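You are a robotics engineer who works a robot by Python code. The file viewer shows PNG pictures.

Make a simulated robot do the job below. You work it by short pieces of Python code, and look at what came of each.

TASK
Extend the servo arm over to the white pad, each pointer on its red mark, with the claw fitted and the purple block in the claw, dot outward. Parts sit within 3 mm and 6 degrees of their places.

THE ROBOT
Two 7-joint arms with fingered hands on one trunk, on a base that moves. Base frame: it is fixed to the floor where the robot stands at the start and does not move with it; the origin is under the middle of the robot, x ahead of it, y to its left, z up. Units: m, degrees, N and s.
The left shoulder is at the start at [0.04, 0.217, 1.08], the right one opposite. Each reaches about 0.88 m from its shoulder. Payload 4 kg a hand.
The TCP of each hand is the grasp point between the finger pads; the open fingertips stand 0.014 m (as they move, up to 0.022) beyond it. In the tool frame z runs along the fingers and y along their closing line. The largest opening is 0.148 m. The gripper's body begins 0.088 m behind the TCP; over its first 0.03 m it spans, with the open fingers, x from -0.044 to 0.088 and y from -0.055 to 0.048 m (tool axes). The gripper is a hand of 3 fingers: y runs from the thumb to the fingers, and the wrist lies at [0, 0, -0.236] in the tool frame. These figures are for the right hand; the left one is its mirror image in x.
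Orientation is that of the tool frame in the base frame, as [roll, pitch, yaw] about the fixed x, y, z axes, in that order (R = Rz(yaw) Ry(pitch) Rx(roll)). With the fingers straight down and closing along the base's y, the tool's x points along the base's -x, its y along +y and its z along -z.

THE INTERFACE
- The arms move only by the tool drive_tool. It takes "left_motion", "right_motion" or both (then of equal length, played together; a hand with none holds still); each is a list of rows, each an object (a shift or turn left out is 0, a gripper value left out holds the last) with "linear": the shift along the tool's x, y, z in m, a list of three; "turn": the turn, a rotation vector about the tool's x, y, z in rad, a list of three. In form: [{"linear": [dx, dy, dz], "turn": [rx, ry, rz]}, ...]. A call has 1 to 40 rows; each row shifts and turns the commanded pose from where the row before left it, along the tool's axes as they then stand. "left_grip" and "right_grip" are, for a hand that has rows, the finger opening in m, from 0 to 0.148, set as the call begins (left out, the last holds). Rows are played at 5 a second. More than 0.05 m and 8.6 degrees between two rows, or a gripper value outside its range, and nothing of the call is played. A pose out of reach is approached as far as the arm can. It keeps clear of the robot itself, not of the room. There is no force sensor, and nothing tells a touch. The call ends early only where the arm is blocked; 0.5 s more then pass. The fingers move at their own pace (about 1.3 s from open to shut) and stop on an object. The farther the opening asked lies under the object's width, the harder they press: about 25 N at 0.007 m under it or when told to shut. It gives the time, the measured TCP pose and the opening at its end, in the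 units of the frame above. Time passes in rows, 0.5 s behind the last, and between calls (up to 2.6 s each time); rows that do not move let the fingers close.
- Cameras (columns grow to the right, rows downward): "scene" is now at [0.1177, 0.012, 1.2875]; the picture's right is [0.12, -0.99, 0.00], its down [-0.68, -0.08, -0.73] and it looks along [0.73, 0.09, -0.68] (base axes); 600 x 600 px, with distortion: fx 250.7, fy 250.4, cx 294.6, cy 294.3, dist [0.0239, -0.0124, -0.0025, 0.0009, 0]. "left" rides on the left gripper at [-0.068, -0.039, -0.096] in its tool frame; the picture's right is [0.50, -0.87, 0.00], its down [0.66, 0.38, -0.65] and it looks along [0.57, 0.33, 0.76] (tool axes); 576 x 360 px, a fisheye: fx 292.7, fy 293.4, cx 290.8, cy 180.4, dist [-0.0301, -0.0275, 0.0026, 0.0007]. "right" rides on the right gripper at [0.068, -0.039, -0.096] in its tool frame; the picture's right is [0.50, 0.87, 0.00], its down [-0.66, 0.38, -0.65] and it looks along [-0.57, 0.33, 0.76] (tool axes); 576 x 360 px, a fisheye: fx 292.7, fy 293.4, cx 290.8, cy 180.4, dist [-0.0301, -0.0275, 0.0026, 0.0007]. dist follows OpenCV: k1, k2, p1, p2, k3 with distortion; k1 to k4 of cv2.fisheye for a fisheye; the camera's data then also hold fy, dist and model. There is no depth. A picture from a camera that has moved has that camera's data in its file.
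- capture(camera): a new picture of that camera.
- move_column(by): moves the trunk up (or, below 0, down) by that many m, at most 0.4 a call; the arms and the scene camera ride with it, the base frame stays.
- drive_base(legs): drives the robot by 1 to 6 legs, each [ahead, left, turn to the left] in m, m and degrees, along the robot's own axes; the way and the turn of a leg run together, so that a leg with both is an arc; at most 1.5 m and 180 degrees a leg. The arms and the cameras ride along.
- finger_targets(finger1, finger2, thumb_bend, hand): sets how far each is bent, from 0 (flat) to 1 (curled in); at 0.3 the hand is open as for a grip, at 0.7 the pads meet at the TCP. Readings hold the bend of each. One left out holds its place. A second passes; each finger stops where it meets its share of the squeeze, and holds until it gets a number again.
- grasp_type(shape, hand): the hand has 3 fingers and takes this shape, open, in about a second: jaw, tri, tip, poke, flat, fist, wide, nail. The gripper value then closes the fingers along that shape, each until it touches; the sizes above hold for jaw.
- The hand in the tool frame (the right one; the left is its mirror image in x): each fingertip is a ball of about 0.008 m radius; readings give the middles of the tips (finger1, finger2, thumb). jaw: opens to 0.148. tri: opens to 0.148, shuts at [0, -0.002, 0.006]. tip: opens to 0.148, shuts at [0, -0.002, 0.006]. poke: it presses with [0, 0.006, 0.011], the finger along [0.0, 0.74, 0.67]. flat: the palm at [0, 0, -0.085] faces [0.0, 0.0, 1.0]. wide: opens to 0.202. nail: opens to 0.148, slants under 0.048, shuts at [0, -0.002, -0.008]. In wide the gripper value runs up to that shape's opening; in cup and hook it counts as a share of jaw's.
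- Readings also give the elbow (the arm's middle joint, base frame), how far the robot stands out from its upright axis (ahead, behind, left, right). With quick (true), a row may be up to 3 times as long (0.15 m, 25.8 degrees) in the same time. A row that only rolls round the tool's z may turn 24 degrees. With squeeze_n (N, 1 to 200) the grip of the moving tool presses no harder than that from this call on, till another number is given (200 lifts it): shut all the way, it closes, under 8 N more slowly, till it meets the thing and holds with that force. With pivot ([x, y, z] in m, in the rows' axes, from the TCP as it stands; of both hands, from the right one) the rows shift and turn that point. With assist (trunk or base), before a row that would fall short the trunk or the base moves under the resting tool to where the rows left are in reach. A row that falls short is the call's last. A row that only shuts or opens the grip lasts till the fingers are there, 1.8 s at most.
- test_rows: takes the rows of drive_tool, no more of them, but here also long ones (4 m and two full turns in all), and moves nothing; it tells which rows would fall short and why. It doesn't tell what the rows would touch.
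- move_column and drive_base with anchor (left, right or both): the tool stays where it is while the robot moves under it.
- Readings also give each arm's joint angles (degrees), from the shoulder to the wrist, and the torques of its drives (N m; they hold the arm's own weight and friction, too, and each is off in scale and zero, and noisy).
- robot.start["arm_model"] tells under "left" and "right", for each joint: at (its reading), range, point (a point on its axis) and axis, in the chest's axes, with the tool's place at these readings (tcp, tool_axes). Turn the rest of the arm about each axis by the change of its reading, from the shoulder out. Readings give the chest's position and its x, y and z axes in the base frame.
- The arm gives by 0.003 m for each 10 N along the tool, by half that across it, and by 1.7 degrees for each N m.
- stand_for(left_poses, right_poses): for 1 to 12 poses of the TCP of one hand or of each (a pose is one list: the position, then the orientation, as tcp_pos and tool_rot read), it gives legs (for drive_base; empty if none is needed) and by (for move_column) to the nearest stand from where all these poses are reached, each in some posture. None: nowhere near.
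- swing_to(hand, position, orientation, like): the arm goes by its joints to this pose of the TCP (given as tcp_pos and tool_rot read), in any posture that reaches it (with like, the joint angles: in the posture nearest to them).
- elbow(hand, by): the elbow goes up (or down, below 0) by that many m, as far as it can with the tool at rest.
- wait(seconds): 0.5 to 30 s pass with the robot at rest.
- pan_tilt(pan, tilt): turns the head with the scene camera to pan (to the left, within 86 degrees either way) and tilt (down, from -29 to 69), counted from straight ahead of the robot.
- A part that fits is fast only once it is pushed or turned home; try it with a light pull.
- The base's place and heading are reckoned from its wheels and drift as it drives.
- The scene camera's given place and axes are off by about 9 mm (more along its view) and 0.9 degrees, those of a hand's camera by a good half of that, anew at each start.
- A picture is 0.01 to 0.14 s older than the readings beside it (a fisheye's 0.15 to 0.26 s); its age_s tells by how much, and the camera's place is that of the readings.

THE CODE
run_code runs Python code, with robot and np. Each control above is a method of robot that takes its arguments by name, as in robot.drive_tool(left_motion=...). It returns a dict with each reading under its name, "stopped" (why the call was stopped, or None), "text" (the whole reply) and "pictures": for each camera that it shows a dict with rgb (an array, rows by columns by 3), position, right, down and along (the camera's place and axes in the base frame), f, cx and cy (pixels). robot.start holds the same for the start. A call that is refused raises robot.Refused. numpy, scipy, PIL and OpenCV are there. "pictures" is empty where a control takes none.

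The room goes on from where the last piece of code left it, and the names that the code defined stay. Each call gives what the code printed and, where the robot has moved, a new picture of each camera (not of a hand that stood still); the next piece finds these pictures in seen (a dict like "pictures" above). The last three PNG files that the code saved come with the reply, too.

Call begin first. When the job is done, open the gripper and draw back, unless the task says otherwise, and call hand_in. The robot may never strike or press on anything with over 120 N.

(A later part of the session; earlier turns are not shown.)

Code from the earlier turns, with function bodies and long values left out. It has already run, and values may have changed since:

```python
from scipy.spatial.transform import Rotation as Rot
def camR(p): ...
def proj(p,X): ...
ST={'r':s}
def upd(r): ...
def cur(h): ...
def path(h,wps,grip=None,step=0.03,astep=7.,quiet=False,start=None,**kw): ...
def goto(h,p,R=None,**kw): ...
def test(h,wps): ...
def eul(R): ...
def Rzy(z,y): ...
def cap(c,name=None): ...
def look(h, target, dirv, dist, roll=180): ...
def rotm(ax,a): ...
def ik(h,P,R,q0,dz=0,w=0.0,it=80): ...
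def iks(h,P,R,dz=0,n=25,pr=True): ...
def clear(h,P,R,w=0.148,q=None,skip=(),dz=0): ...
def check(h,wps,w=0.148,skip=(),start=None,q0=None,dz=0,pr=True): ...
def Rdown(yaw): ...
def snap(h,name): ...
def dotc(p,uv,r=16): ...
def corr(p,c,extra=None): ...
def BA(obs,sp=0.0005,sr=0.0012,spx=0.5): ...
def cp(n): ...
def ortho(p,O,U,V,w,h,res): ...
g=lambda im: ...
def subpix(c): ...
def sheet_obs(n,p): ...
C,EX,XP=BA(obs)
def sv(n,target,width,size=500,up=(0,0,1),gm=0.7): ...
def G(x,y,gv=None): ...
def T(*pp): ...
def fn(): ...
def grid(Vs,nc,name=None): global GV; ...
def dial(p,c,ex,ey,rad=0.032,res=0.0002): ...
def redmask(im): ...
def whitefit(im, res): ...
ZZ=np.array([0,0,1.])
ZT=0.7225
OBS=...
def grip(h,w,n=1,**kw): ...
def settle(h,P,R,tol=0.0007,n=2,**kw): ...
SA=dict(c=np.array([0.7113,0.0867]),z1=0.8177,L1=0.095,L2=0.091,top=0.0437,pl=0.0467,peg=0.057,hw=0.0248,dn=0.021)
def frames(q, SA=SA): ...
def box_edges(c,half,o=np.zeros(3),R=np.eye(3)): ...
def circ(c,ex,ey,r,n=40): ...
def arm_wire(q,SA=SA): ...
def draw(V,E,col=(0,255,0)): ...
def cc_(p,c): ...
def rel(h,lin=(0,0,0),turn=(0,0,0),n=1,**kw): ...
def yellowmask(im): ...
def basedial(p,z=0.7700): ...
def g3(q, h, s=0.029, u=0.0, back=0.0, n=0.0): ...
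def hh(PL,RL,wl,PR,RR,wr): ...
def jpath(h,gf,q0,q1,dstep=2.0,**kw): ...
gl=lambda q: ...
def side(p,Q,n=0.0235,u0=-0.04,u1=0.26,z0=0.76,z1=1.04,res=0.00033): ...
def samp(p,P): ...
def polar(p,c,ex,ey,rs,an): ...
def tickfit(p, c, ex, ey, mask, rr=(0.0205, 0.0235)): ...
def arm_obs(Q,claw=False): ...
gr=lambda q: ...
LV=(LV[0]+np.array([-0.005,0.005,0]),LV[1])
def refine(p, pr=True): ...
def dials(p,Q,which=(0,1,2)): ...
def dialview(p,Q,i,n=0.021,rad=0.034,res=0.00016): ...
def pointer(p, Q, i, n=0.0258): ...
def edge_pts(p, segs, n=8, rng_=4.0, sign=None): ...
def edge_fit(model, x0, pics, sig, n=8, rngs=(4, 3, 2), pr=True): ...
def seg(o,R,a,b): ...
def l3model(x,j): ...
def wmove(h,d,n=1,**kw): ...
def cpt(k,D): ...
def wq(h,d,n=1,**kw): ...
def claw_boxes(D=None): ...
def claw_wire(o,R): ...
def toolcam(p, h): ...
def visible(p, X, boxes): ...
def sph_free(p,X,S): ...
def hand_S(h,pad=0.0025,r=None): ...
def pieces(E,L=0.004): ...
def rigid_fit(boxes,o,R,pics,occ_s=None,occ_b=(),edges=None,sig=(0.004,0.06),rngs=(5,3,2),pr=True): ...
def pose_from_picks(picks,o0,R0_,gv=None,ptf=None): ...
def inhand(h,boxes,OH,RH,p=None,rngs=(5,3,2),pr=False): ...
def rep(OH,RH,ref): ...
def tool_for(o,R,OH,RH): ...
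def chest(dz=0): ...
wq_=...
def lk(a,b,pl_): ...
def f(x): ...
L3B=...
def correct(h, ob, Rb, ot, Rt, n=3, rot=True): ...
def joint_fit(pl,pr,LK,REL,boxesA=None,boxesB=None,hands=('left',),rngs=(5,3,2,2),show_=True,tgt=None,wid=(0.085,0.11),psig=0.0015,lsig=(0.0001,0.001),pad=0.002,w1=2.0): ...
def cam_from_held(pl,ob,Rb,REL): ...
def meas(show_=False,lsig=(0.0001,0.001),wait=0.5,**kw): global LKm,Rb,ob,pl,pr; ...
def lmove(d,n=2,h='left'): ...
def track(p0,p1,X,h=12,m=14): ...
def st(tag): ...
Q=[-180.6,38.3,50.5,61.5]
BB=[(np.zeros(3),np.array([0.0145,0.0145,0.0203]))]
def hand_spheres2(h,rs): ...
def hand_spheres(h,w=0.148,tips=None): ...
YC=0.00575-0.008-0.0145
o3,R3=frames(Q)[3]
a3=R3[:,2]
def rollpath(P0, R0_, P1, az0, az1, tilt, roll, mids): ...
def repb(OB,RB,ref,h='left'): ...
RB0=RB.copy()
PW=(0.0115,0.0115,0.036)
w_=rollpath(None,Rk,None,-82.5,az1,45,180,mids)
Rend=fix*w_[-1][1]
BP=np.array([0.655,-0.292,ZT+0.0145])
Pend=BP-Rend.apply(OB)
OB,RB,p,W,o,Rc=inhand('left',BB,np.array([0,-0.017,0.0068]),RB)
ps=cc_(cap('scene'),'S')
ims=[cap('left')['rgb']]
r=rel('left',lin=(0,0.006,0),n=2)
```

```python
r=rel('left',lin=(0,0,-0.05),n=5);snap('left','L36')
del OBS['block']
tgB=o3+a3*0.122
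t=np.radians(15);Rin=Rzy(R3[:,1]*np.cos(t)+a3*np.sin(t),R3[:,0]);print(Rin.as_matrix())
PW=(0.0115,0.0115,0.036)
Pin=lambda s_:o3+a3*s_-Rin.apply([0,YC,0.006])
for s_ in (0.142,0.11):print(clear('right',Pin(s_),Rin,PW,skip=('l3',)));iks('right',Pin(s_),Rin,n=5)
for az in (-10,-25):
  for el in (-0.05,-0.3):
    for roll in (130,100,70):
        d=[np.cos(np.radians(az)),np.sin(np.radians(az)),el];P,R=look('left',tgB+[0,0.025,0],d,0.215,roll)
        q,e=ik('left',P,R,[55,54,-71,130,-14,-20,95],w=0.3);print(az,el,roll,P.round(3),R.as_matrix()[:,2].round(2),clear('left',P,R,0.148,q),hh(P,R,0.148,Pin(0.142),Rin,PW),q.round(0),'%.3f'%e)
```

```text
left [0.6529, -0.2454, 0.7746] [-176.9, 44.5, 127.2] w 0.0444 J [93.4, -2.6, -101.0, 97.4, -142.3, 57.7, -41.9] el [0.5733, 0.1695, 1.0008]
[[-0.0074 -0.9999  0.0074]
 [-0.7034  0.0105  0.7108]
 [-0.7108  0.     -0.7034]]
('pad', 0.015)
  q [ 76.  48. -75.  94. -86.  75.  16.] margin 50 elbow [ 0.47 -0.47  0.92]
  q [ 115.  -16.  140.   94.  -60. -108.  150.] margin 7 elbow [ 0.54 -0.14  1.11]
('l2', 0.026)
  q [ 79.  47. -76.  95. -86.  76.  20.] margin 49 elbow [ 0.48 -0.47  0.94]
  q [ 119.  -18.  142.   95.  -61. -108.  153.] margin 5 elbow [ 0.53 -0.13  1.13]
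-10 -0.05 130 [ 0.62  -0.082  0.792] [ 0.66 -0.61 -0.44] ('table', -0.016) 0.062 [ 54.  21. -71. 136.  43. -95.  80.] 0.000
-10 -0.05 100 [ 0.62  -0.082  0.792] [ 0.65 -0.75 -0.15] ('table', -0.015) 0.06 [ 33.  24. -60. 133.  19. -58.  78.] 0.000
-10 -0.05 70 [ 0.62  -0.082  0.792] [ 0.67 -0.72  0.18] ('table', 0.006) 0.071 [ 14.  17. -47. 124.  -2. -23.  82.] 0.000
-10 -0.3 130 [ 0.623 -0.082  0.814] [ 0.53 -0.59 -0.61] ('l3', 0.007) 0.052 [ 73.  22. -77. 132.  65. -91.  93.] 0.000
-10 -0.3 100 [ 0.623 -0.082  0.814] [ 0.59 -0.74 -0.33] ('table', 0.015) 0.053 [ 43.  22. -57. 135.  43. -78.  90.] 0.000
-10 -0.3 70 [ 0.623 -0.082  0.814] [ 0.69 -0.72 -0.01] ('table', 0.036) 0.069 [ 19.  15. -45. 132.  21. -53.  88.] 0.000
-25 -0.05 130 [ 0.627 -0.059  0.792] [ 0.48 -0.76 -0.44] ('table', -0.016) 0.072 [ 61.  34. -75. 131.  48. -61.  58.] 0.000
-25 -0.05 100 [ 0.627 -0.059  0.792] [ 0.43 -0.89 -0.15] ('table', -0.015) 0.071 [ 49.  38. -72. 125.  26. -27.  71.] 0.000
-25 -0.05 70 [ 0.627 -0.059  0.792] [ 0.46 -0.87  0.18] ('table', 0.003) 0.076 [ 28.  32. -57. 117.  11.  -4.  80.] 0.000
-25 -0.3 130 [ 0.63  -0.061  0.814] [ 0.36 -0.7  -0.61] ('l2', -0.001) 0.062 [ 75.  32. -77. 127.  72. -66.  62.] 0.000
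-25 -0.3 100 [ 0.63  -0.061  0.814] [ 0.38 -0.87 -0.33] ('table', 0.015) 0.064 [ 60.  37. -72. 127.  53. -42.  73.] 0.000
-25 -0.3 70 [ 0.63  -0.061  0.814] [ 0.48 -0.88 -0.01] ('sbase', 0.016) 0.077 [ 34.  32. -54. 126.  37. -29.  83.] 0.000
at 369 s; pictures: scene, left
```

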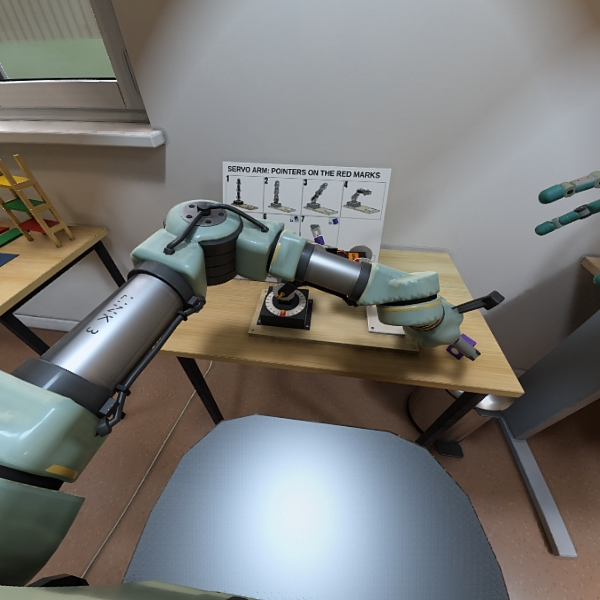

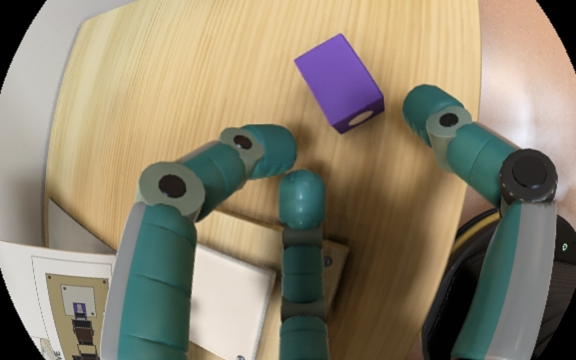

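```python
d=[np.cos(np.radians(-10)),np.sin(np.radians(-10)),-0.3];LV2=look('left',tgB+[0,0.005,0],d,0.215,85);print(LV2[0],hh(*LV2,0.13,Pin(0.142),Rin,PW))
wp=[([0.61,-0.19,0.83],cur('left')[1]),([0.595,-0.09,0.84],w_[3][1]),([0.595,-0.04,0.85],w_[2][1]),([0.59,-0.06,0.84],Rzy([0.55,-0.75,-0.37],[0,-0.4,0.9])),(LV2[0]+[-0.02,0,0.01],LV2[1]),LV2]
check('left',wp[:3],w=0.06);check('left',wp,w=0.13);test('left',wp)
```

```text
[ 0.6232 -0.1024  0.8139] 0.049
0 [ 0.61 -0.19  0.83] clear ('board', 0.019) ikerr 0.0000 q [ 102.    6. -100.  114. -141.   62.  -35.] m 23
1 [ 0.595 -0.09   0.84 ] clear ('l3', 0.026) ikerr 0.0000 q [  94.   25.  -90.  128. -136.   65.    1.] m 16
2 [ 0.595 -0.04   0.85 ] clear ('l1', 0.025) ikerr 0.0000 q [  91.   34.  -85.  129. -125.   63.   16.] m 15
0 [ 0.61 -0.19  0.83] clear ('board', -0.003) ikerr 0.0000 q [ 102.    6. -100.  114. -141.   62.  -35.] m 23
1 [ 0.595 -0.09   0.84 ] clear ('l3', 0.001) ikerr 0.0000 q [  94.   25.  -90.  128. -136.   65.    1.] m 16
2 [ 0.595 -0.04   0.85 ] clear ('l3', 0.022) ikerr 0.0000 q [  91.   34.  -85.  129. -125.   63.   16.] m 15
3 [ 0.59 -0.06  0.84] clear ('l2', 0.01) ikerr 0.0727 q [  44.   23.  -50.  143. -163.   90.  171.] m 1
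4 [ 0.603 -0.102  0.824] clear ('l3', 0.016) ikerr 0.1161 q [   7.  -14.  -21.  139. -163.   92.  171.] m 1
5 [ 0.623 -0.102  0.814] clear ('l3', 0.018) ikerr 0.1061 q [   8.  -14.  -20.  134. -163.   88.  171.] m 1
left hand would fall short: row 4, 5, 6 (row 4: joint 5 at its end (1 is at the shoulder); short by 0.005 m and 25.0 degrees; another posture of the arm reaches the last pose; with assist the robot looks for a place from which the rows are in reach)
left fingertips at the last pose, as now bent (base frame): [[0.625, -0.11, 0.825], [0.635, -0.099, 0.811], [0.594, -0.126, 0.777]]
at 369 s; pictures: scene
```

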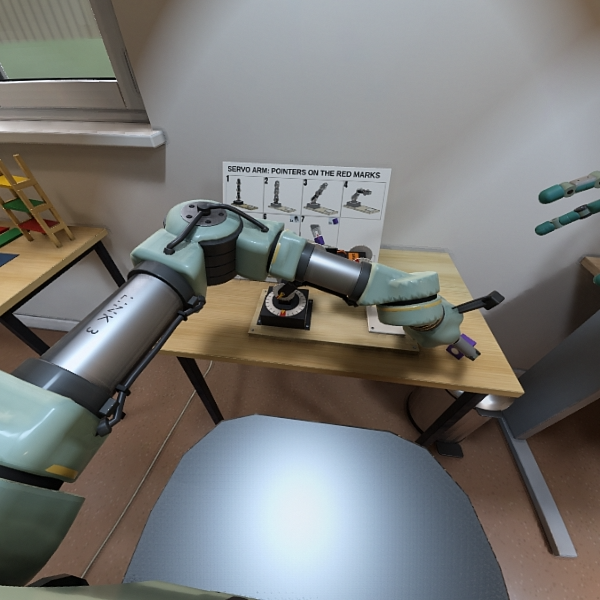

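```python
wpA=[([0.61,-0.19,0.83],cur('left')[1]),([0.595,-0.09,0.84],w_[3][1]),([0.60,0.05,0.85],w_[2][1]),([0.64,0.20,0.88],wq_[0][1]),([0.63,0.16,0.87],LV[1])]
wpB=[([0.605,0.04,0.85],Rzy([0.56,-0.82,-0.12],[0.4,0.15,0.9])),(LV2[0]+[-0.015,0.02,0.01],LV2[1]),LV2]
q=check('left',wpA,w=0.06);check('left',wpB,w=0.12,start=wpA[-1],q0=q);test('left',wpA+wpB)
```

```text
0 [ 0.61 -0.19  0.83] clear ('board', 0.019) ikerr 0.0000 q [ 102.    6. -100.  114. -141.   62.  -35.] m 23
1 [ 0.595 -0.09   0.84 ] clear ('l3', 0.026) ikerr 0.0000 q [  94.   25.  -90.  128. -136.   65.    1.] m 16
2 [0.6  0.05 0.85] clear ('l2', 0.034) ikerr 0.0000 q [  89.   50.  -82.  131. -113.   61.   -0.] m 13
3 [0.64 0.2  0.88] clear ('l1', 0.04) ikerr 0.0000 q [ 83.  70. -71. 120. -91.  65.  22.] m 24
4 [0.63 0.16 0.87] clear ('sarm', 0.061) ikerr 0.0000 q [ 79.  76. -94. 130. -11.   4. 118.] m 14
0 [0.605 0.04  0.85 ] clear ('l1', 0.008) ikerr 0.0000 q [ 53.  56. -72. 141.  14. -32.  94.] m 3
1 [ 0.608 -0.082  0.824] clear ('l1', 0.01) ikerr 0.0000 q [ 35.  22. -56. 138.  28. -69.  99.] m 6
2 [ 0.623 -0.102  0.814] clear ('l3', 0.016) ikerr 0.0000 q [ 33.  18. -55. 133.  28. -67.  93.] m 11
every row is in reach
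left fingertips at the last pose, as now bent (base frame): [[0.625, -0.11, 0.825], [0.635, -0.099, 0.811], [0.594, -0.126, 0.777]]
at 369 s; pictures: scene
```

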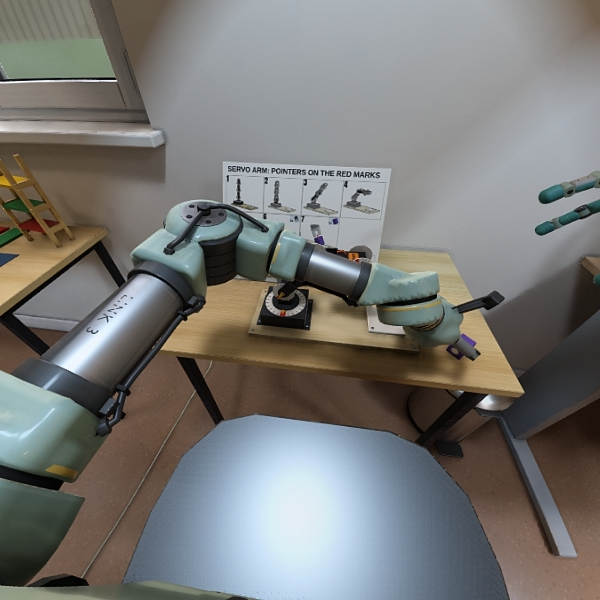

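```python
r=path('left',wpA[:1],step=0.02)
r=path('left',wpA[1:],grip=0.05,step=0.025,astep=7)
r=path('left',wpB[:2],step=0.02,astep=6)
r=grip('left',0.12,n=5)
r=goto('left',LV2[0]+[-0.004,0,0.002],LV2[1],step=0.01)
pl=refine(cc_(snap('left','L37'),'L'))
oc=o3+a3*SA['pl']
oc,Rc,Wc=rigid_fit(claw_boxes(),oc,R3,[pl],hand_S('left',0.003),[(c,h,o3,R3) for c,h in L3B],sig=(0.002,0.01),rngs=(4,3,2));print((R3.T@(oc-o3)*1e3).round(1),np.degrees(Rot.from_matrix(R3.T@Rc).as_rotvec()).round(1))
grid([draw(sv(pl,oc+a3*0.04,0.12,700,gm=0.7),Wc[0]),draw(sv(pl,[0.70,-0.02,0.86],0.28,700,gm=0.7),arm_wire(Q))],2)
```

```text
left [0.6085, -0.189, 0.83] [-177.0, 44.4, 127.2] w 0.0444 J [100.5, 5.5, -97.7, 114.7, -142.4, 65.1, -37.1] el [0.5699, 0.2244, 1.0498]
left [0.6317, 0.16, 0.8715] [101.1, 30.8, 38.0] w 0.0485 J [72.7, 76.4, -84.3, 130.7, -61.1, 5.6, 168.6] el [0.3205, 0.5636, 0.9461]
left [0.6071, -0.0842, 0.8242] [103.5, 43.6, 49.7] w 0.0485 J [72.8, 28.2, -98.9, 138.7, 8.7, -73.6, 149.4] el [0.5278, 0.359, 0.8758]
left w 0.1191 [0.38, 0.38, 0.39] [[-0.0594, 0.034, 0.0069], [0.0593, 0.0333, 0.0061], [0.0003, -0.0672, 0.0059]]
left [0.6218, -0.1033, 0.8172] [103.4, 43.6, 49.8] w 0.1191 J [72.2, 25.3, -98.3, 133.9, 8.1, -71.2, 148.6] el [0.5352, 0.3452, 0.8688]
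refine 5 [ 1.7  0.4 -0.9] [-0.09  0.09 -0.13] rms 0.19
edge fit [-0.0006  0.      0.0002 -0.0004  0.0095  0.0001] n [212] med px 0.57
[ 0.9 -0.8 48.9] [-0.   1.4 -0. ]
at 389 s; pictures: scene, left, p057.png
```

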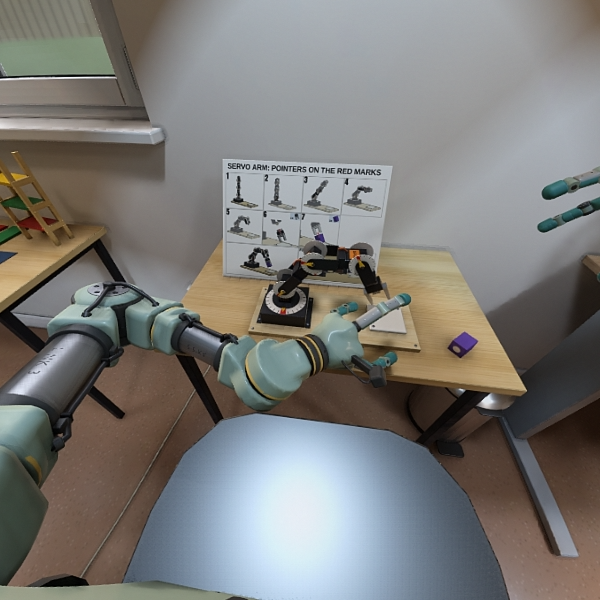

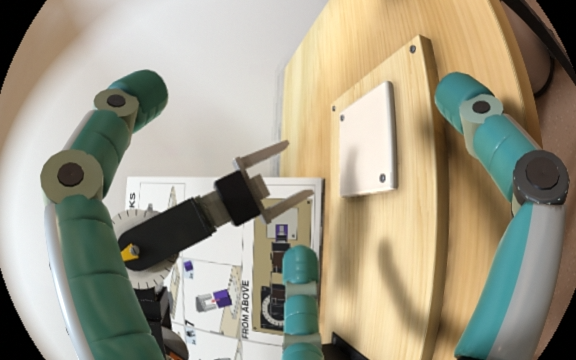

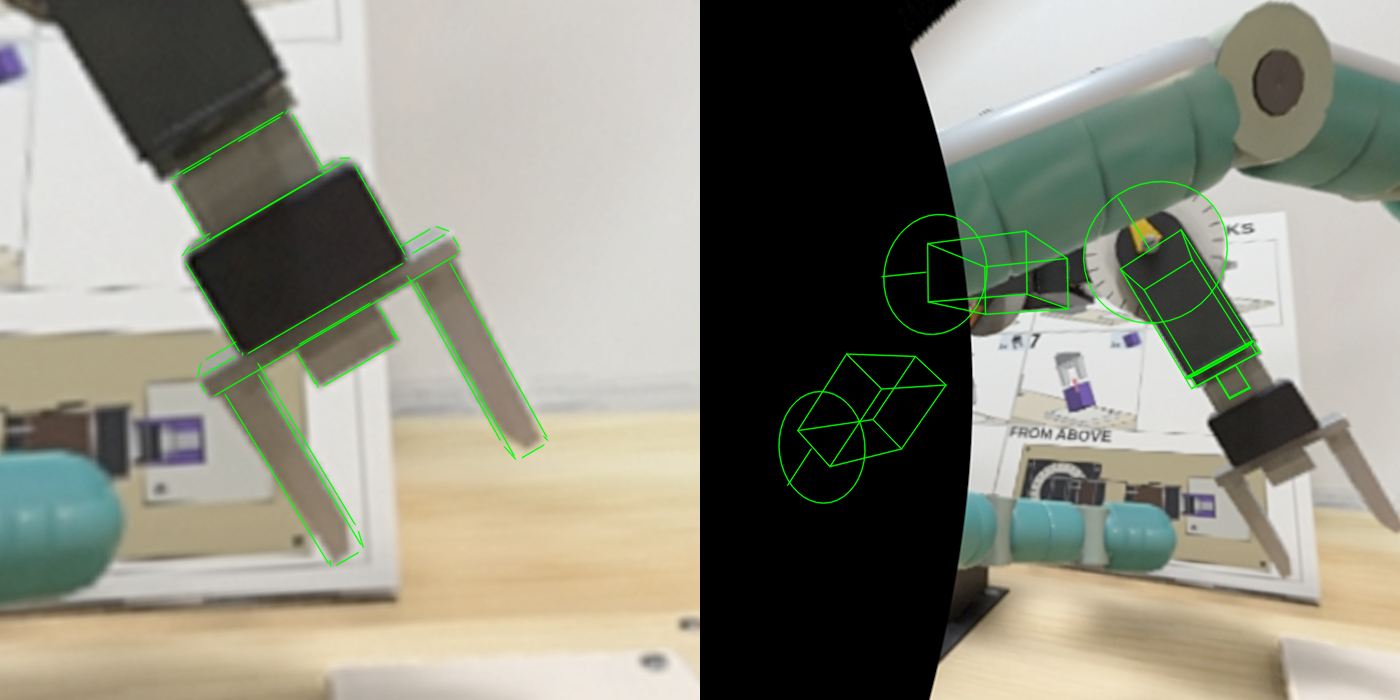

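```python
CL=[oc,Rc]
bd=np.array([-0.574,0.819,0]);BR=np.stack([np.cross(ZZ,bd),ZZ,bd],1);BR[:,0]=np.cross(BR[:,1],BR[:,2]);BO=BP.copy();BO[2]=0.7365
ps=refine(cc_(cap('scene'),'S'),False)
BO,BR,W=rigid_fit(BB,BO,BR,[cp('L36'),ps],None,sig=(0.003,0.05),rngs=(6,4,2,2));print(BO,BR.round(3))
def bgrasp(BO,BR,t=15,off=0.0):
    bd=BR[:,2].copy();bd[2]=0;bd/=np.linalg.norm(bd);z=-ZZ*np.cos(np.radians(t))+bd*np.sin(np.radians(t));R=Rzy(z,np.cross(z,bd))
    c=np.array([BO[0],BO[1],0.7372])+bd*off;return c-R.apply([0,YC,0.006]),R
Pb,Rb_=bgrasp(BO,BR);zb=Rb_.apply([0,0,1]);print(Pb,hh(*cur('left'),0.12,Pb,Rb_,(0.0115,0.0115,0.055)))
wp=[([0.68,-0.33,0.90],Rdown(10)),(Pb-zb*0.06,Rb_),(Pb,Rb_)];check('right',wp,w=(0.0115,0.0115,0.055));test('right',wp)
grid([draw(sv('L36',BO,0.09,500),W[0])],1)
```

```text
edge fit [ 0.     -0.0001 -0.     -0.0003  0.0002 -0.0004] n [73, 91] med px 0.42
[ 0.6554 -0.2951  0.7349] [[-0.773 -0.002 -0.635]
 [-0.635  0.002  0.773]
 [-0.     1.    -0.003]]
[ 0.6693 -0.2857  0.743 ] 0.119
0 [ 0.68 -0.33  0.9 ] clear ('table', 0.162) ikerr 0.0000 q [ 119.   49. -107.   88. -111.  118.   78.] m 40
1 [ 0.679 -0.298  0.801] clear ('table', 0.061) ikerr 0.0000 q [ 101.   49.  -99.   83. -105.  112.  138.] m 34
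2 [ 0.669 -0.286  0.743] clear ('table', 0.003) ikerr 0.0000 q [  92.   50.  -95.   87. -107.  106.  144.] m 28
every row is in reach
right fingertips at the last pose, as now bent (base frame): [[0.657, -0.207, 0.756], [0.744, -0.313, 0.72], [0.605, -0.338, 0.738]]
at 389 s; pictures: scene, p058.png
```

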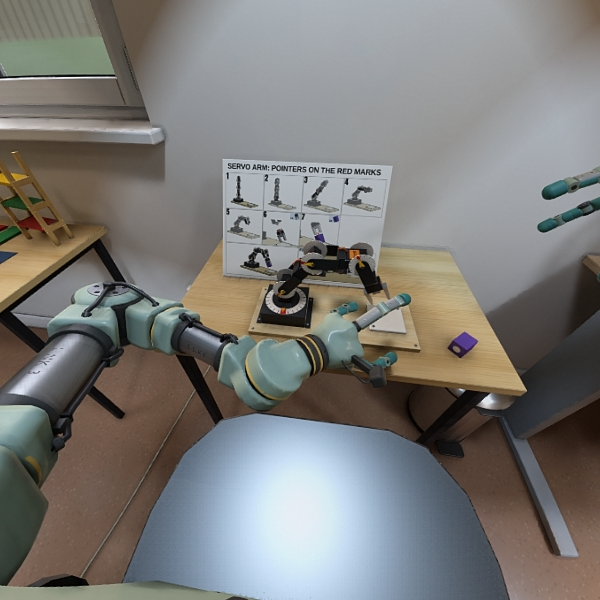

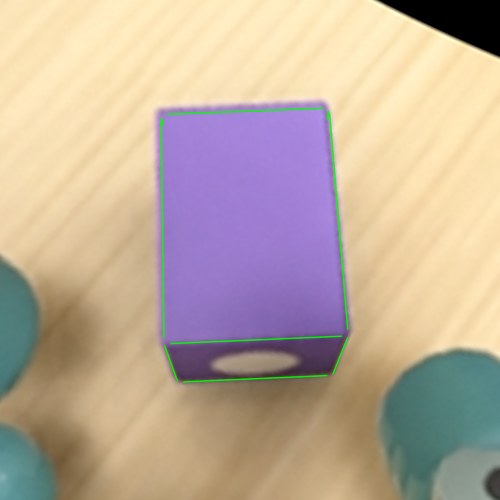

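```python
r=upd(robot.finger_targets(finger1=0.678,finger2=0.678,thumb_bend=0.46,hand='right'));upd(robot.wait(seconds=1))
yb=Rb_.apply([0,1,0])
r=path('right',[wp[0],(Pb-zb*0.04+yb*0.004,Rb_)],step=0.025);print(r['right_fingertips'])
pr=cc_(snap('right','R19'),'R')
o,Rc,W=rigid_fit(BB,BO,BR,[pr],hand_S('right',0.003),sig=(0.002,0.02),rngs=(6,4,2,2));print(o,np.degrees(Rot.from_matrix(Rc@BR.T).as_rotvec()))
grid([draw(sv(pr,BO,0.09,500),W[0])],1)
```

```text
right [0.6782, -0.2943, 0.7836] [-180.0, -15.0, 129.3] w 0.0458 J [81.3, 47.9, -68.7, 84.6, -130.6, 132.4, 130.7] el [0.472, -0.4684, 0.9504]
[[0.012, 0.0067, 0.0062], [-0.0123, 0.0068, 0.0057], [-0.0002, -0.0521, 0.0062]]
edge fit [-0.0001  0.0003  0.0002 -0.0011 -0.0133 -0.003 ] n [93] med px 0.22
[ 0.6526 -0.2926  0.7408] [-0.0327 -1.5091  0.316 ]
at 397 s; pictures: scene, right, p059.png
```

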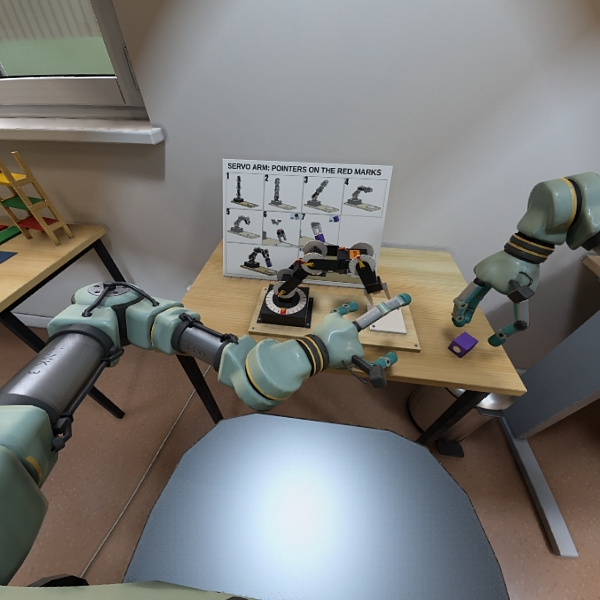

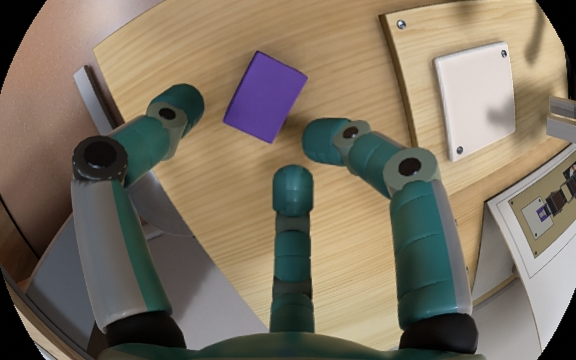

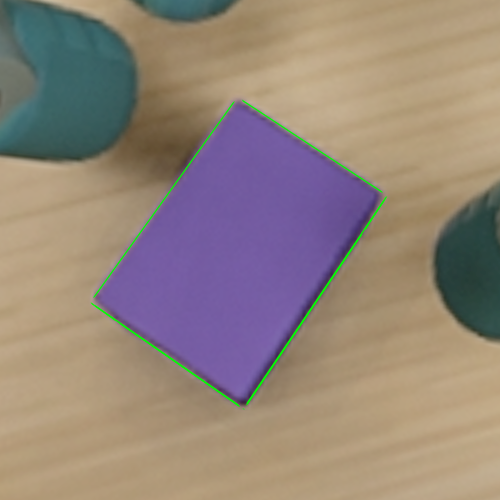

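```python
for k,uv in (('bFR',(401,24)),('pFL',(504,53.5)),('pBR',(459.5,150))):print(k,proj(pr,XP[k])[0].round(1),uv)
pics=[pr,cp('L36'),refine(cp('L34'),False),cp('L33')];Bs=[np.array([0.6342,0.2286,0.7423]),rotm([0,0,1],np.radians(7.55))]
sel=[]
E=pieces(box_edges(np.zeros(3),np.ones(3)*0.0145),0.004)/0.0145
for j,p in enumerate(pics):
    o,R=(BO,BR) if j<2 else Bs;sel.append(E[visible(p,(E*BB[0][1]).mean(1)@R.T+o,[(np.zeros(3),BB[0][1],o,R)])])
def model(x,j):
    h=np.array([x[0],x[0],x[1]])
    if j<2:o=BO+[x[2+3*j],x[3+3*j],0];o[2]=0.7218+x[0]+x[4+3*j];R=rotm([0,0,1],x[8])@BR
    else:o=Bs[0]+[x[9],x[10],0];o[2]=0.7222+x[1]+x[11];R=Bs[1]
    return (sel[j]*h)@R.T+o
x,M=edge_fit(model,[0.0148,0.0206,0,0,0,0,0,0,0,0,0,0],pics,[0.001,0.001,0.003,0.003,0.001,0.003,0.003,0.001,0.02,0.002,0.002,0.001],n=1,rngs=(5,3,2,2))
grid([draw(sv(p,BO if j<2 else Bs[0],0.07,400),model(x,j)) for j,p in enumerate(pics)],4)
```

```text
bFR [400.6  24.8] (401, 24)
pFL [502.9  53.8] (504, 53.5)
pBR [459.5 150.4] (459.5, 150)
edge fit [ 0.0148  0.0205 -0.0021  0.0022  0.0005  0.0003  0.0002 -0.      0.0183
  0.     -0.0012 -0.0009] n [62, 50, 63, 63] med px 0.27
at 397 s; pictures: p060.png
```

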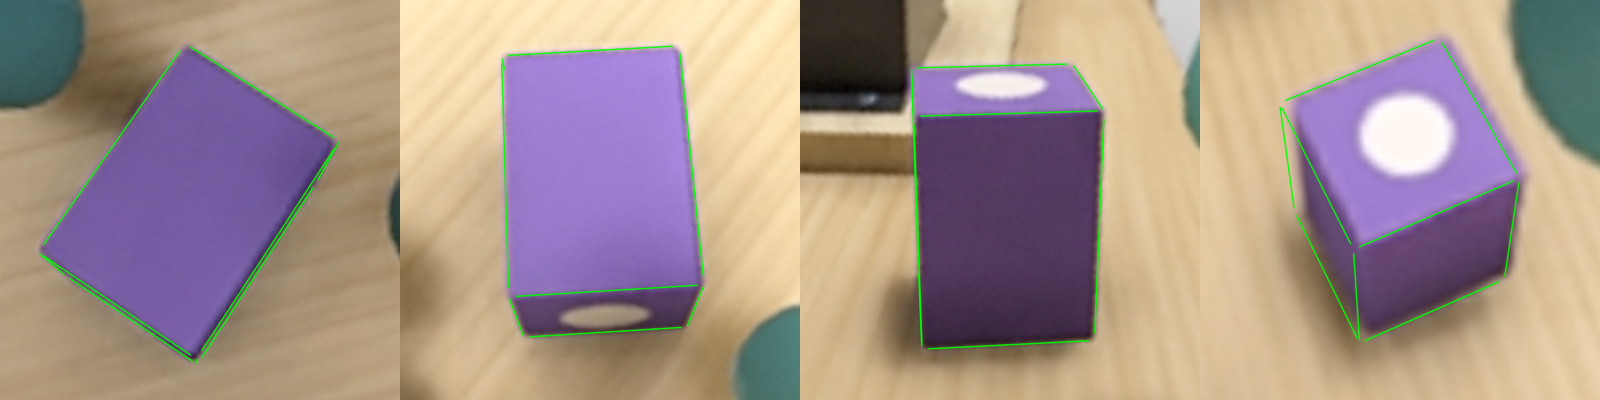

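```python
BB=[(np.zeros(3),np.array([0.0148,0.0148,0.0206]))];YC=0.0062-0.008-0.0148
BO=BO+[-0.0018,0.0018,0];BO[2]=0.7368;BR=rotm([0,0,1],0.018)@BR
Pb,Rb_=bgrasp(BO,BR,off=0.002);Pb[2]+=0.002;yb=Rb_.apply([0,1,0])
r=goto('right',Pb+yb*0.004,Rb_,step=0.008);print(Pb)
pr=cc_(snap('right','R20'),'R')
o,Rc,W=rigid_fit(BB,BO,BR,[pr],hand_S('right',0.003),sig=(0.002,0.02),rngs=(6,4,2,2));P,R=cur('right');OB,RB=R.inv().apply(o-P),R.as_matrix().T@Rc;print(o,(OB*1e3).round(1),RB.round(2))
ps=cc_(cap('scene'),'S');grid([draw(sv(pr,BO,0.09,500),W[0]),sv(ps,BO,0.12,500)],2)
```

```text
right [0.6687, -0.2778, 0.7428] [-179.9, -14.7, 130.4] w 0.0458 J [75.3, 47.6, -66.6, 88.9, -131.2, 127.8, 135.3] el [0.4701, -0.4686, 0.9218]
[ 0.6659 -0.2822  0.745 ]
edge fit [ 0.      0.      0.     -0.0002  0.0001  0.0001] n [93] med px 0.31
[ 0.6543 -0.2936  0.7348] [ -4.8 -21.2   7.2] [[ 0.01  0.26  0.96]
 [-1.   -0.01  0.01]
 [ 0.01 -0.96  0.26]]
at 399 s; pictures: scene, right, p061.png
```

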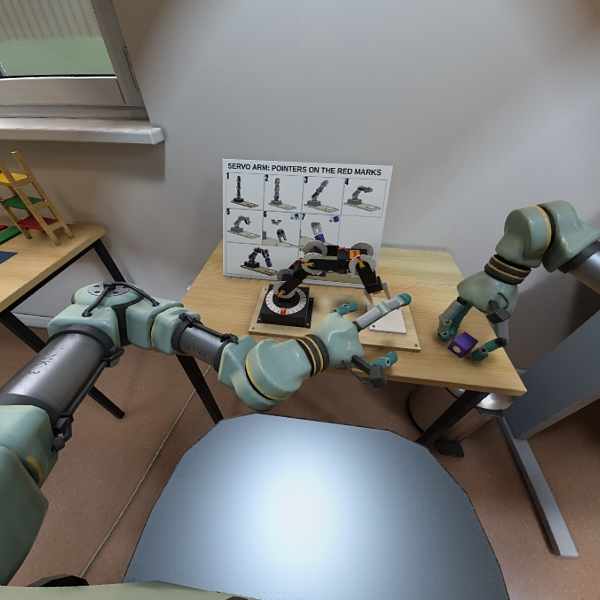

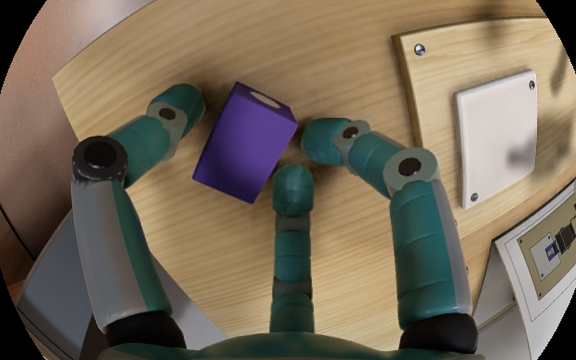

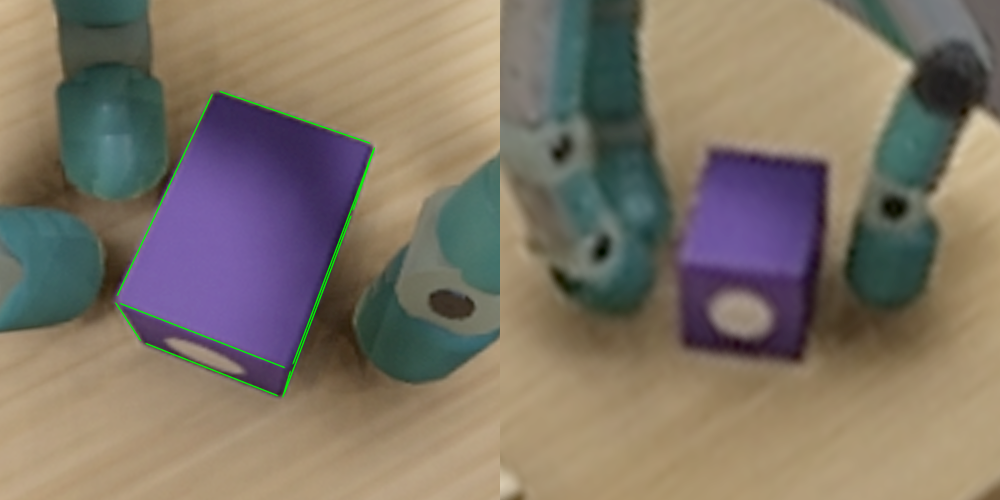

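```python
r=rel('right',lin=(-0.0035,-0.0035,-0.001),n=3,squeeze_n=12)
r=upd(robot.finger_targets(thumb_bend=0.72,hand='right'));upd(robot.wait(seconds=1.0));print(ST['r']['right_fingertips'],ST['r']['right_bend'])
RB0=RB.copy();OB=OB+[0.0035,0.004,0.001];Vs=[]
def incam(p,h,boxes,REL,rngs=(5,3,2),sig=(0.003,0.04)):
    p=corr(p,np.zeros(6));Rk=camR(p);o,R,W=rigid_fit(boxes,p['position']+Rk@REL['o'],Rk@REL['R'],[p],hand_S(h,0.003),sig=sig,rngs=rngs,pr=False)
    return dict(o=Rk.T@(o-p['position']),R=Rk.T@R),o,R,W[0]
OB,RB,p,W,o,Rc=inhand('right',BB,OB,RB,rngs=(8,5,3,2));repb(OB,RB,RB0,'right');Vs.append(draw(sv(p,o,0.09,450),W))
Rk=camR(corr(p,np.zeros(6)));RELB=dict(o=Rk.T@(o-p['position']),R=Rk.T@Rc);REL0=dict(RELB)
def chk(show_=True):
    global RELB
    p=cc_(cap('right'),'R');RELB,o,R,W=incam(p,'right',BB,RELB);print('  vs first',(REL0['R'].T@(RELB['o']-REL0['o'])*1e3).round(1),np.degrees(Rot.from_matrix(REL0['R'].T@RELB['R']).as_rotvec()).round(1),ST['r']['right_fingertips'])
    return draw(sv(p,o,0.09,450),W)
r=wmove('right',[0,0,0.007],n=3);upd(robot.wait(seconds=4));Vs.append(chk())
r=wmove('right',[0,0,0.015],n=1);r=wmove('right',[0,0,-0.012],n=1);r=wmove('right',[0,0,0.02],n=1);Vs.append(chk())
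grid(Vs,3)
```

```text
right [0.6694, -0.2841, 0.7437] [-179.9, -14.7, 130.4] w 0.0458 J [75.3, 48.2, -66.7, 88.7, -131.0, 127.7, 134.6] el [0.4711, -0.4719, 0.9227]
[[0.0125, 0.0075, 0.0061], [-0.0113, 0.0067, 0.0045], [-0.0008, -0.0343, 0.0107]] [0.67, 0.67, 0.61]
  in hand [ -1.4 -14.2  10.1] [-3.9 -4.8 -1.2] [[0.0125, 0.0075, 0.0061], [-0.0113, 0.0067, 0.0045], [-0.0008, -0.0343, 0.0107]]
right [0.6685, -0.284, 0.7512] [-179.9, -14.7, 130.4] w 0.0274 J [76.3, 48.3, -67.0, 88.7, -130.9, 128.6, 134.4] el [0.4706, -0.4734, 0.9278]
  vs first [-2.4  0.9  0.4] [0.2 0.  0.9] [[0.0116, 0.0061, 0.0057], [-0.0118, 0.0075, 0.0055], [-0.0008, -0.0343, 0.0107]]
right [0.6691, -0.2835, 0.7657] [-179.9, -14.7, 130.4] w 0.0274 J [78.3, 48.4, -67.4, 88.8, -130.6, 130.2, 133.9] el [0.4735, -0.4709, 0.9353]
right [0.669, -0.284, 0.7536] [-179.9, -14.7, 130.4] w 0.0274 J [76.8, 48.3, -67.1, 88.7, -130.8, 128.8, 134.2] el [0.4705, -0.4718, 0.9286]
right [0.6696, -0.2843, 0.7731] [-179.9, -14.7, 130.4] w 0.0274 J [79.6, 48.3, -67.8, 88.5, -130.4, 131.1, 133.5] el [0.4725, -0.4719, 0.9435]
  vs first [-2.4  0.9  0.4] [ 0.3 -0.   0.9] [[0.0116, 0.0061, 0.0057], [-0.0118, 0.0075, 0.0055], [-0.0008, -0.0343, 0.0107]]
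at 409 s; pictures: scene, right, p062.png
```

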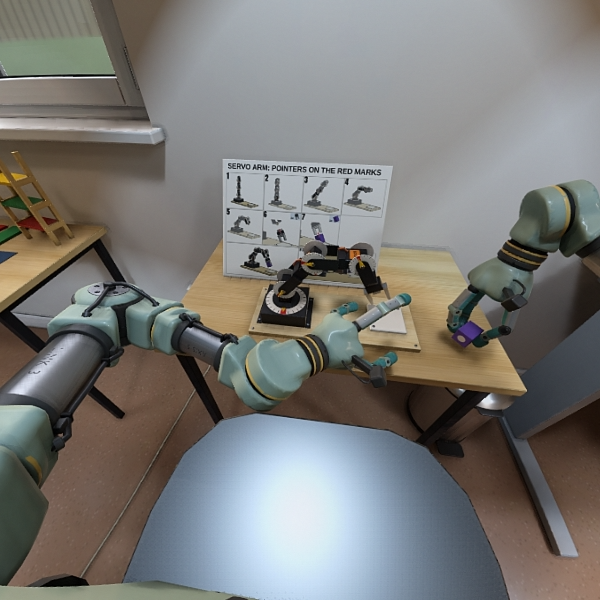

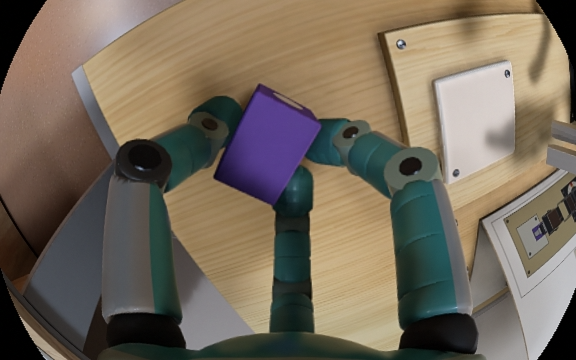

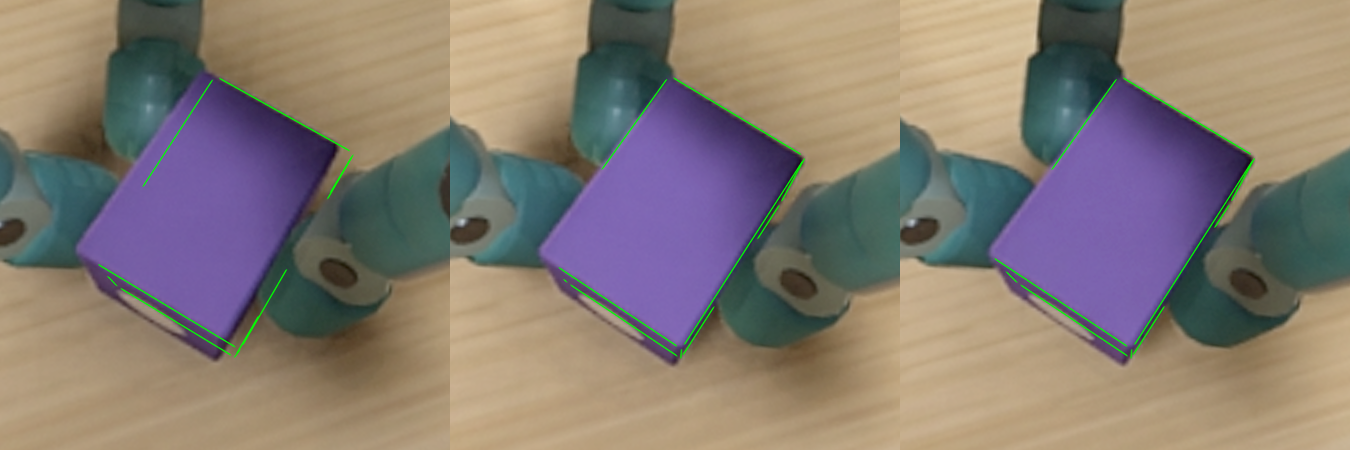

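```python
print(cur('right')); print(cur('left'))
print('Rin',Rin); print('RB0',RB0); print('RELB',RELB); print('CL',CL); print('o3,R3,a3',o3,R3,a3); print('BB',BB); print('PW',PW, 'YC',YC)
```

```text
(array([ 0.6696, -0.2843,  0.7731]), Rotation.from_matrix(array([[-0.6269,  0.7613, -0.1658],
                            [ 0.7366,  0.6485,  0.1921],
                            [ 0.2538, -0.0017, -0.9673]])))
(array([ 0.6216, -0.1032,  0.8174]), Rotation.from_matrix(array([[ 0.4686,  0.6132,  0.636 ],
                            [ 0.5506,  0.3603, -0.753 ],
                            [-0.6909,  0.703 , -0.1688]])))
Rin Rotation.from_matrix(array([[-0.0074, -0.9999,  0.0074],
                            [-0.7034,  0.0105,  0.7108],
                            [-0.7108,  0.    , -0.7034]]))
RB0 [[ 0.0104  0.2646  0.9644]
 [-1.     -0.0055  0.0123]
 [ 0.0085 -0.9643  0.2645]]
RELB {'o': array([-0.0124, -0.0174,  0.1335]), 'R': array([[-0.8699,  0.1179,  0.4792],
       [-0.4113,  0.3634, -0.836 ],
       [-0.2727, -0.9241, -0.2677]])}
CL [array([ 0.7085, -0.0871,  0.8517]), array([[-0.9995,  0.0084, -0.0296],
       [ 0.0219,  0.8686, -0.495 ],
       [ 0.0216, -0.4954, -0.8684]])]
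o3,R3,a3 [ 0.7097 -0.0622  0.8937] [[-0.9999  0.0091 -0.0052]
 [ 0.0105  0.8686 -0.4954]
 [ 0.     -0.4955 -0.8686]] [-0.0052 -0.4954 -0.8686]
BB [(array([0., 0., 0.]), array([0.0148, 0.0148, 0.0206]))]
PW (0.0115, 0.0115, 0.036) YC -0.0166
at 409 s; pictures: none, as the robot has not moved
```

```python
from PIL import Image
ps=cap('scene');pl=cap('left');pr=cap('right')
Image.fromarray(ps['rgb']).resize((900,900),Image.LANCZOS).save('s.png')
Image.fromarray(pl['rgb']).resize((1152,720),Image.LANCZOS).save('l.png')
Image.fromarray(pr['rgb']).resize((1152,720),Image.LANCZOS).save('r.png')
```

```text
at 409 s; pictures: s.png, l.png, r.png
```

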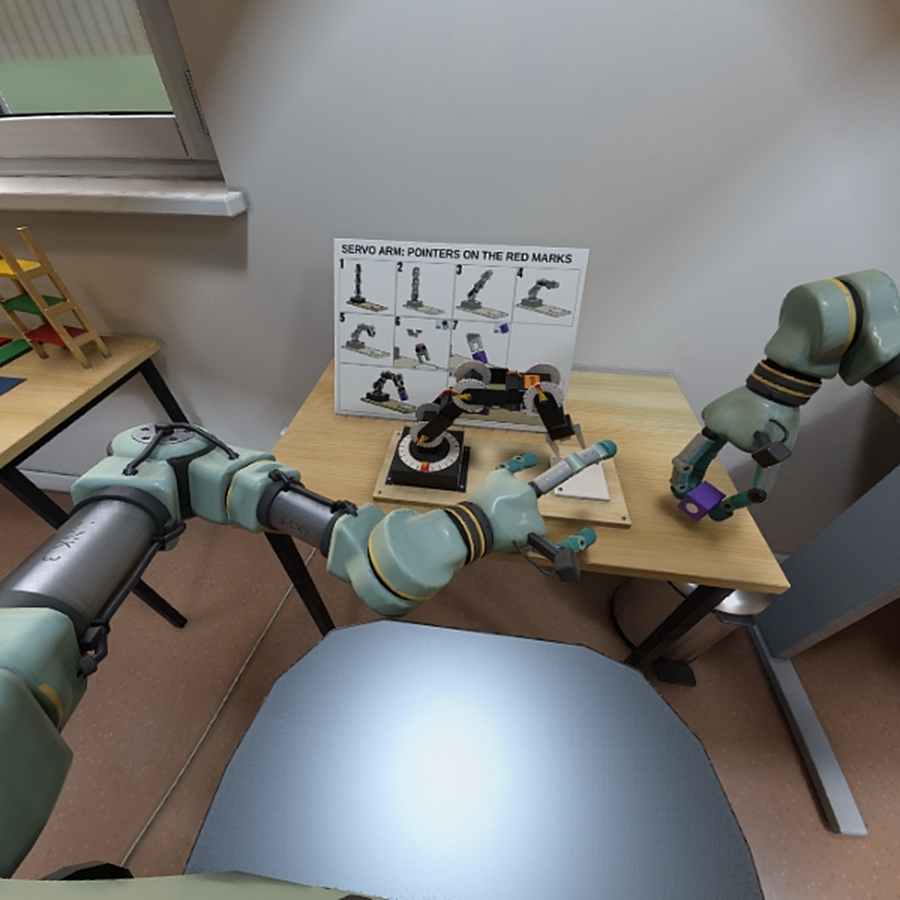

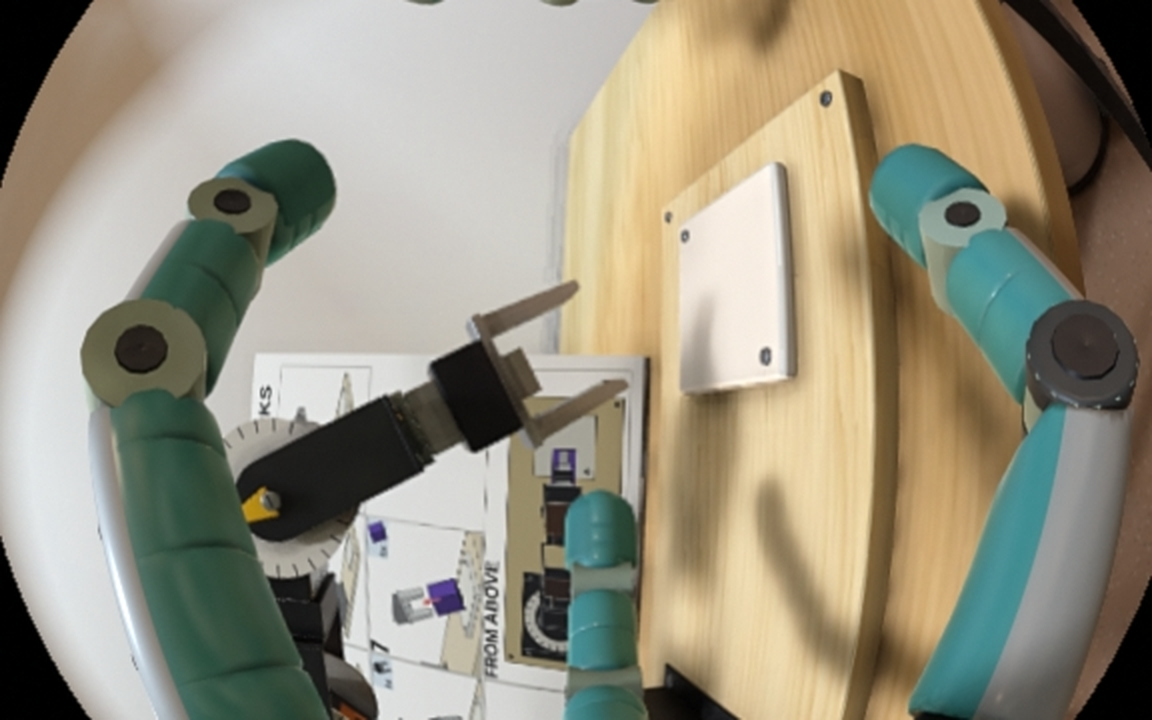

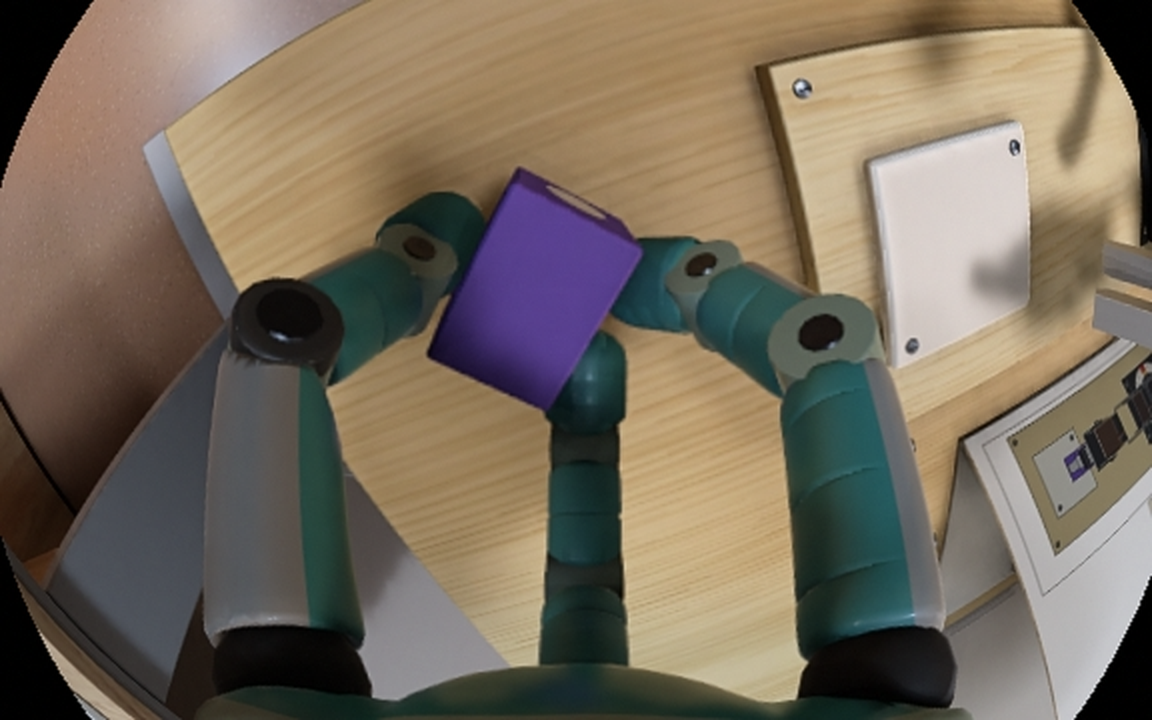

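```python
P0,R0c=cur('right')
Rz=lambda a:Rot.from_euler('z',a,degrees=True)
az=np.degrees(np.arctan2(*R0c.apply([0,1,0])[[1,0]]));print(az)
Rmid=Rz(180-az)*R0c
print(Rmid.as_matrix().round(2))
wpC=[([0.68,-0.29,0.80],R0c),([0.69,-0.29,0.80],Rz(70)*R0c),([0.70,-0.28,0.80],Rmid),([0.725,-0.25,0.80],Rin),(Pin(0.145)+[0,-0.04,0.012],Rin),(Pin(0.145),Rin)]
check('right',wpC,w=PW)
test('right',wpC)
PL,RL=cur('left')
for p,R in wpC: print(hh(PL,RL,0.12,np.array(p),R,PW))
print(Pin(0.145),Pin(0.11))
```

```text
40.4253758185657
[[-0.   -1.    0.  ]
 [-0.97  0.   -0.25]
 [ 0.25 -0.   -0.97]]
0 [ 0.68 -0.29  0.8 ] clear ('table', 0.046) ikerr 0.0000 q [  94.   48.  -88.   83. -114.  120.  136.] m 36
1 [ 0.69 -0.29  0.8 ] clear ('table', 0.06) ikerr 0.0000 q [ 108.   36. -113.   78. -109.  117.   67.] m 34
2 [ 0.7  -0.28  0.8 ] clear ('table', 0.06) ikerr 0.0000 q [ 111.   36. -115.   93. -118.  109.   17.] m 32
3 [ 0.725 -0.25   0.8  ] clear ('table', 0.057) ikerr 0.0000 q [ 83.  53. -81.  75. -79.  91.  -9.] m 66
4 [ 0.692 -0.178  0.784] clear ('l3', 0.011) ikerr 0.0000 q [ 79.  53. -78.  91. -82.  79.   9.] m 53
5 [ 0.692 -0.138  0.772] clear ('l3', -0.011) ikerr 0.0000 q [ 77.  49. -78.  93. -84.  74.  15.] m 51
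every row is in reach
right fingertips at the last pose, as now bent (base frame): [[0.686, -0.141, 0.76], [0.685, -0.126, 0.777], [0.726, -0.129, 0.765]]
0.121
0.13
0.095
0.127
0.06
0.048
[ 0.6923 -0.1381  0.772 ] [ 0.6925 -0.1207  0.8024]
at 409 s; pictures: scene
```

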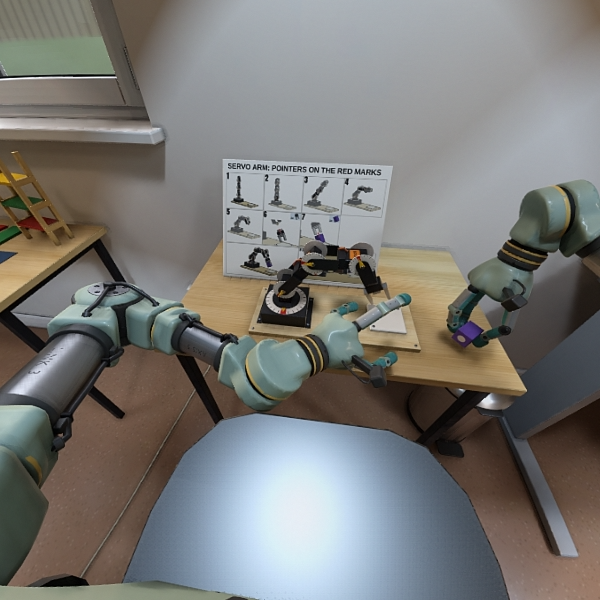

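```python
r=path('right',wpC[:2],step=0.01,astep=4.)
v1=chk()
r=path('right',wpC[2:4],step=0.01,astep=4.)
v2=chk()
grid([v1,v2],2)
```

```text
right [0.6887, -0.2899, 0.7996] [179.9, -15.0, -159.5] w 0.0274 J [99.0, 39.0, -96.0, 79.4, -126.7, 132.4, 61.7] el [0.5116, -0.4255, 1.022]
  vs first [-2.1  2.9  1.2] [ 2.4  0.2 -0.4] [[0.0116, 0.0061, 0.0057], [-0.0118, 0.0075, 0.0055], [-0.0008, -0.0343, 0.0107]]
right [0.7267, -0.2498, 0.7999] [-179.5, 45.3, -90.4] w 0.0274 J [78.0, 52.6, -71.2, 76.0, -86.2, 94.8, -7.9] el [0.4536, -0.487, 0.9387]
  vs first [-2.3  3.   1.6] [-4.8  0.1 -0.6] [[0.0116, 0.0061, 0.0057], [-0.0118, 0.0075, 0.0055], [-0.0008, -0.0343, 0.0107]]
at 421 s; pictures: scene, right, p063.png
```

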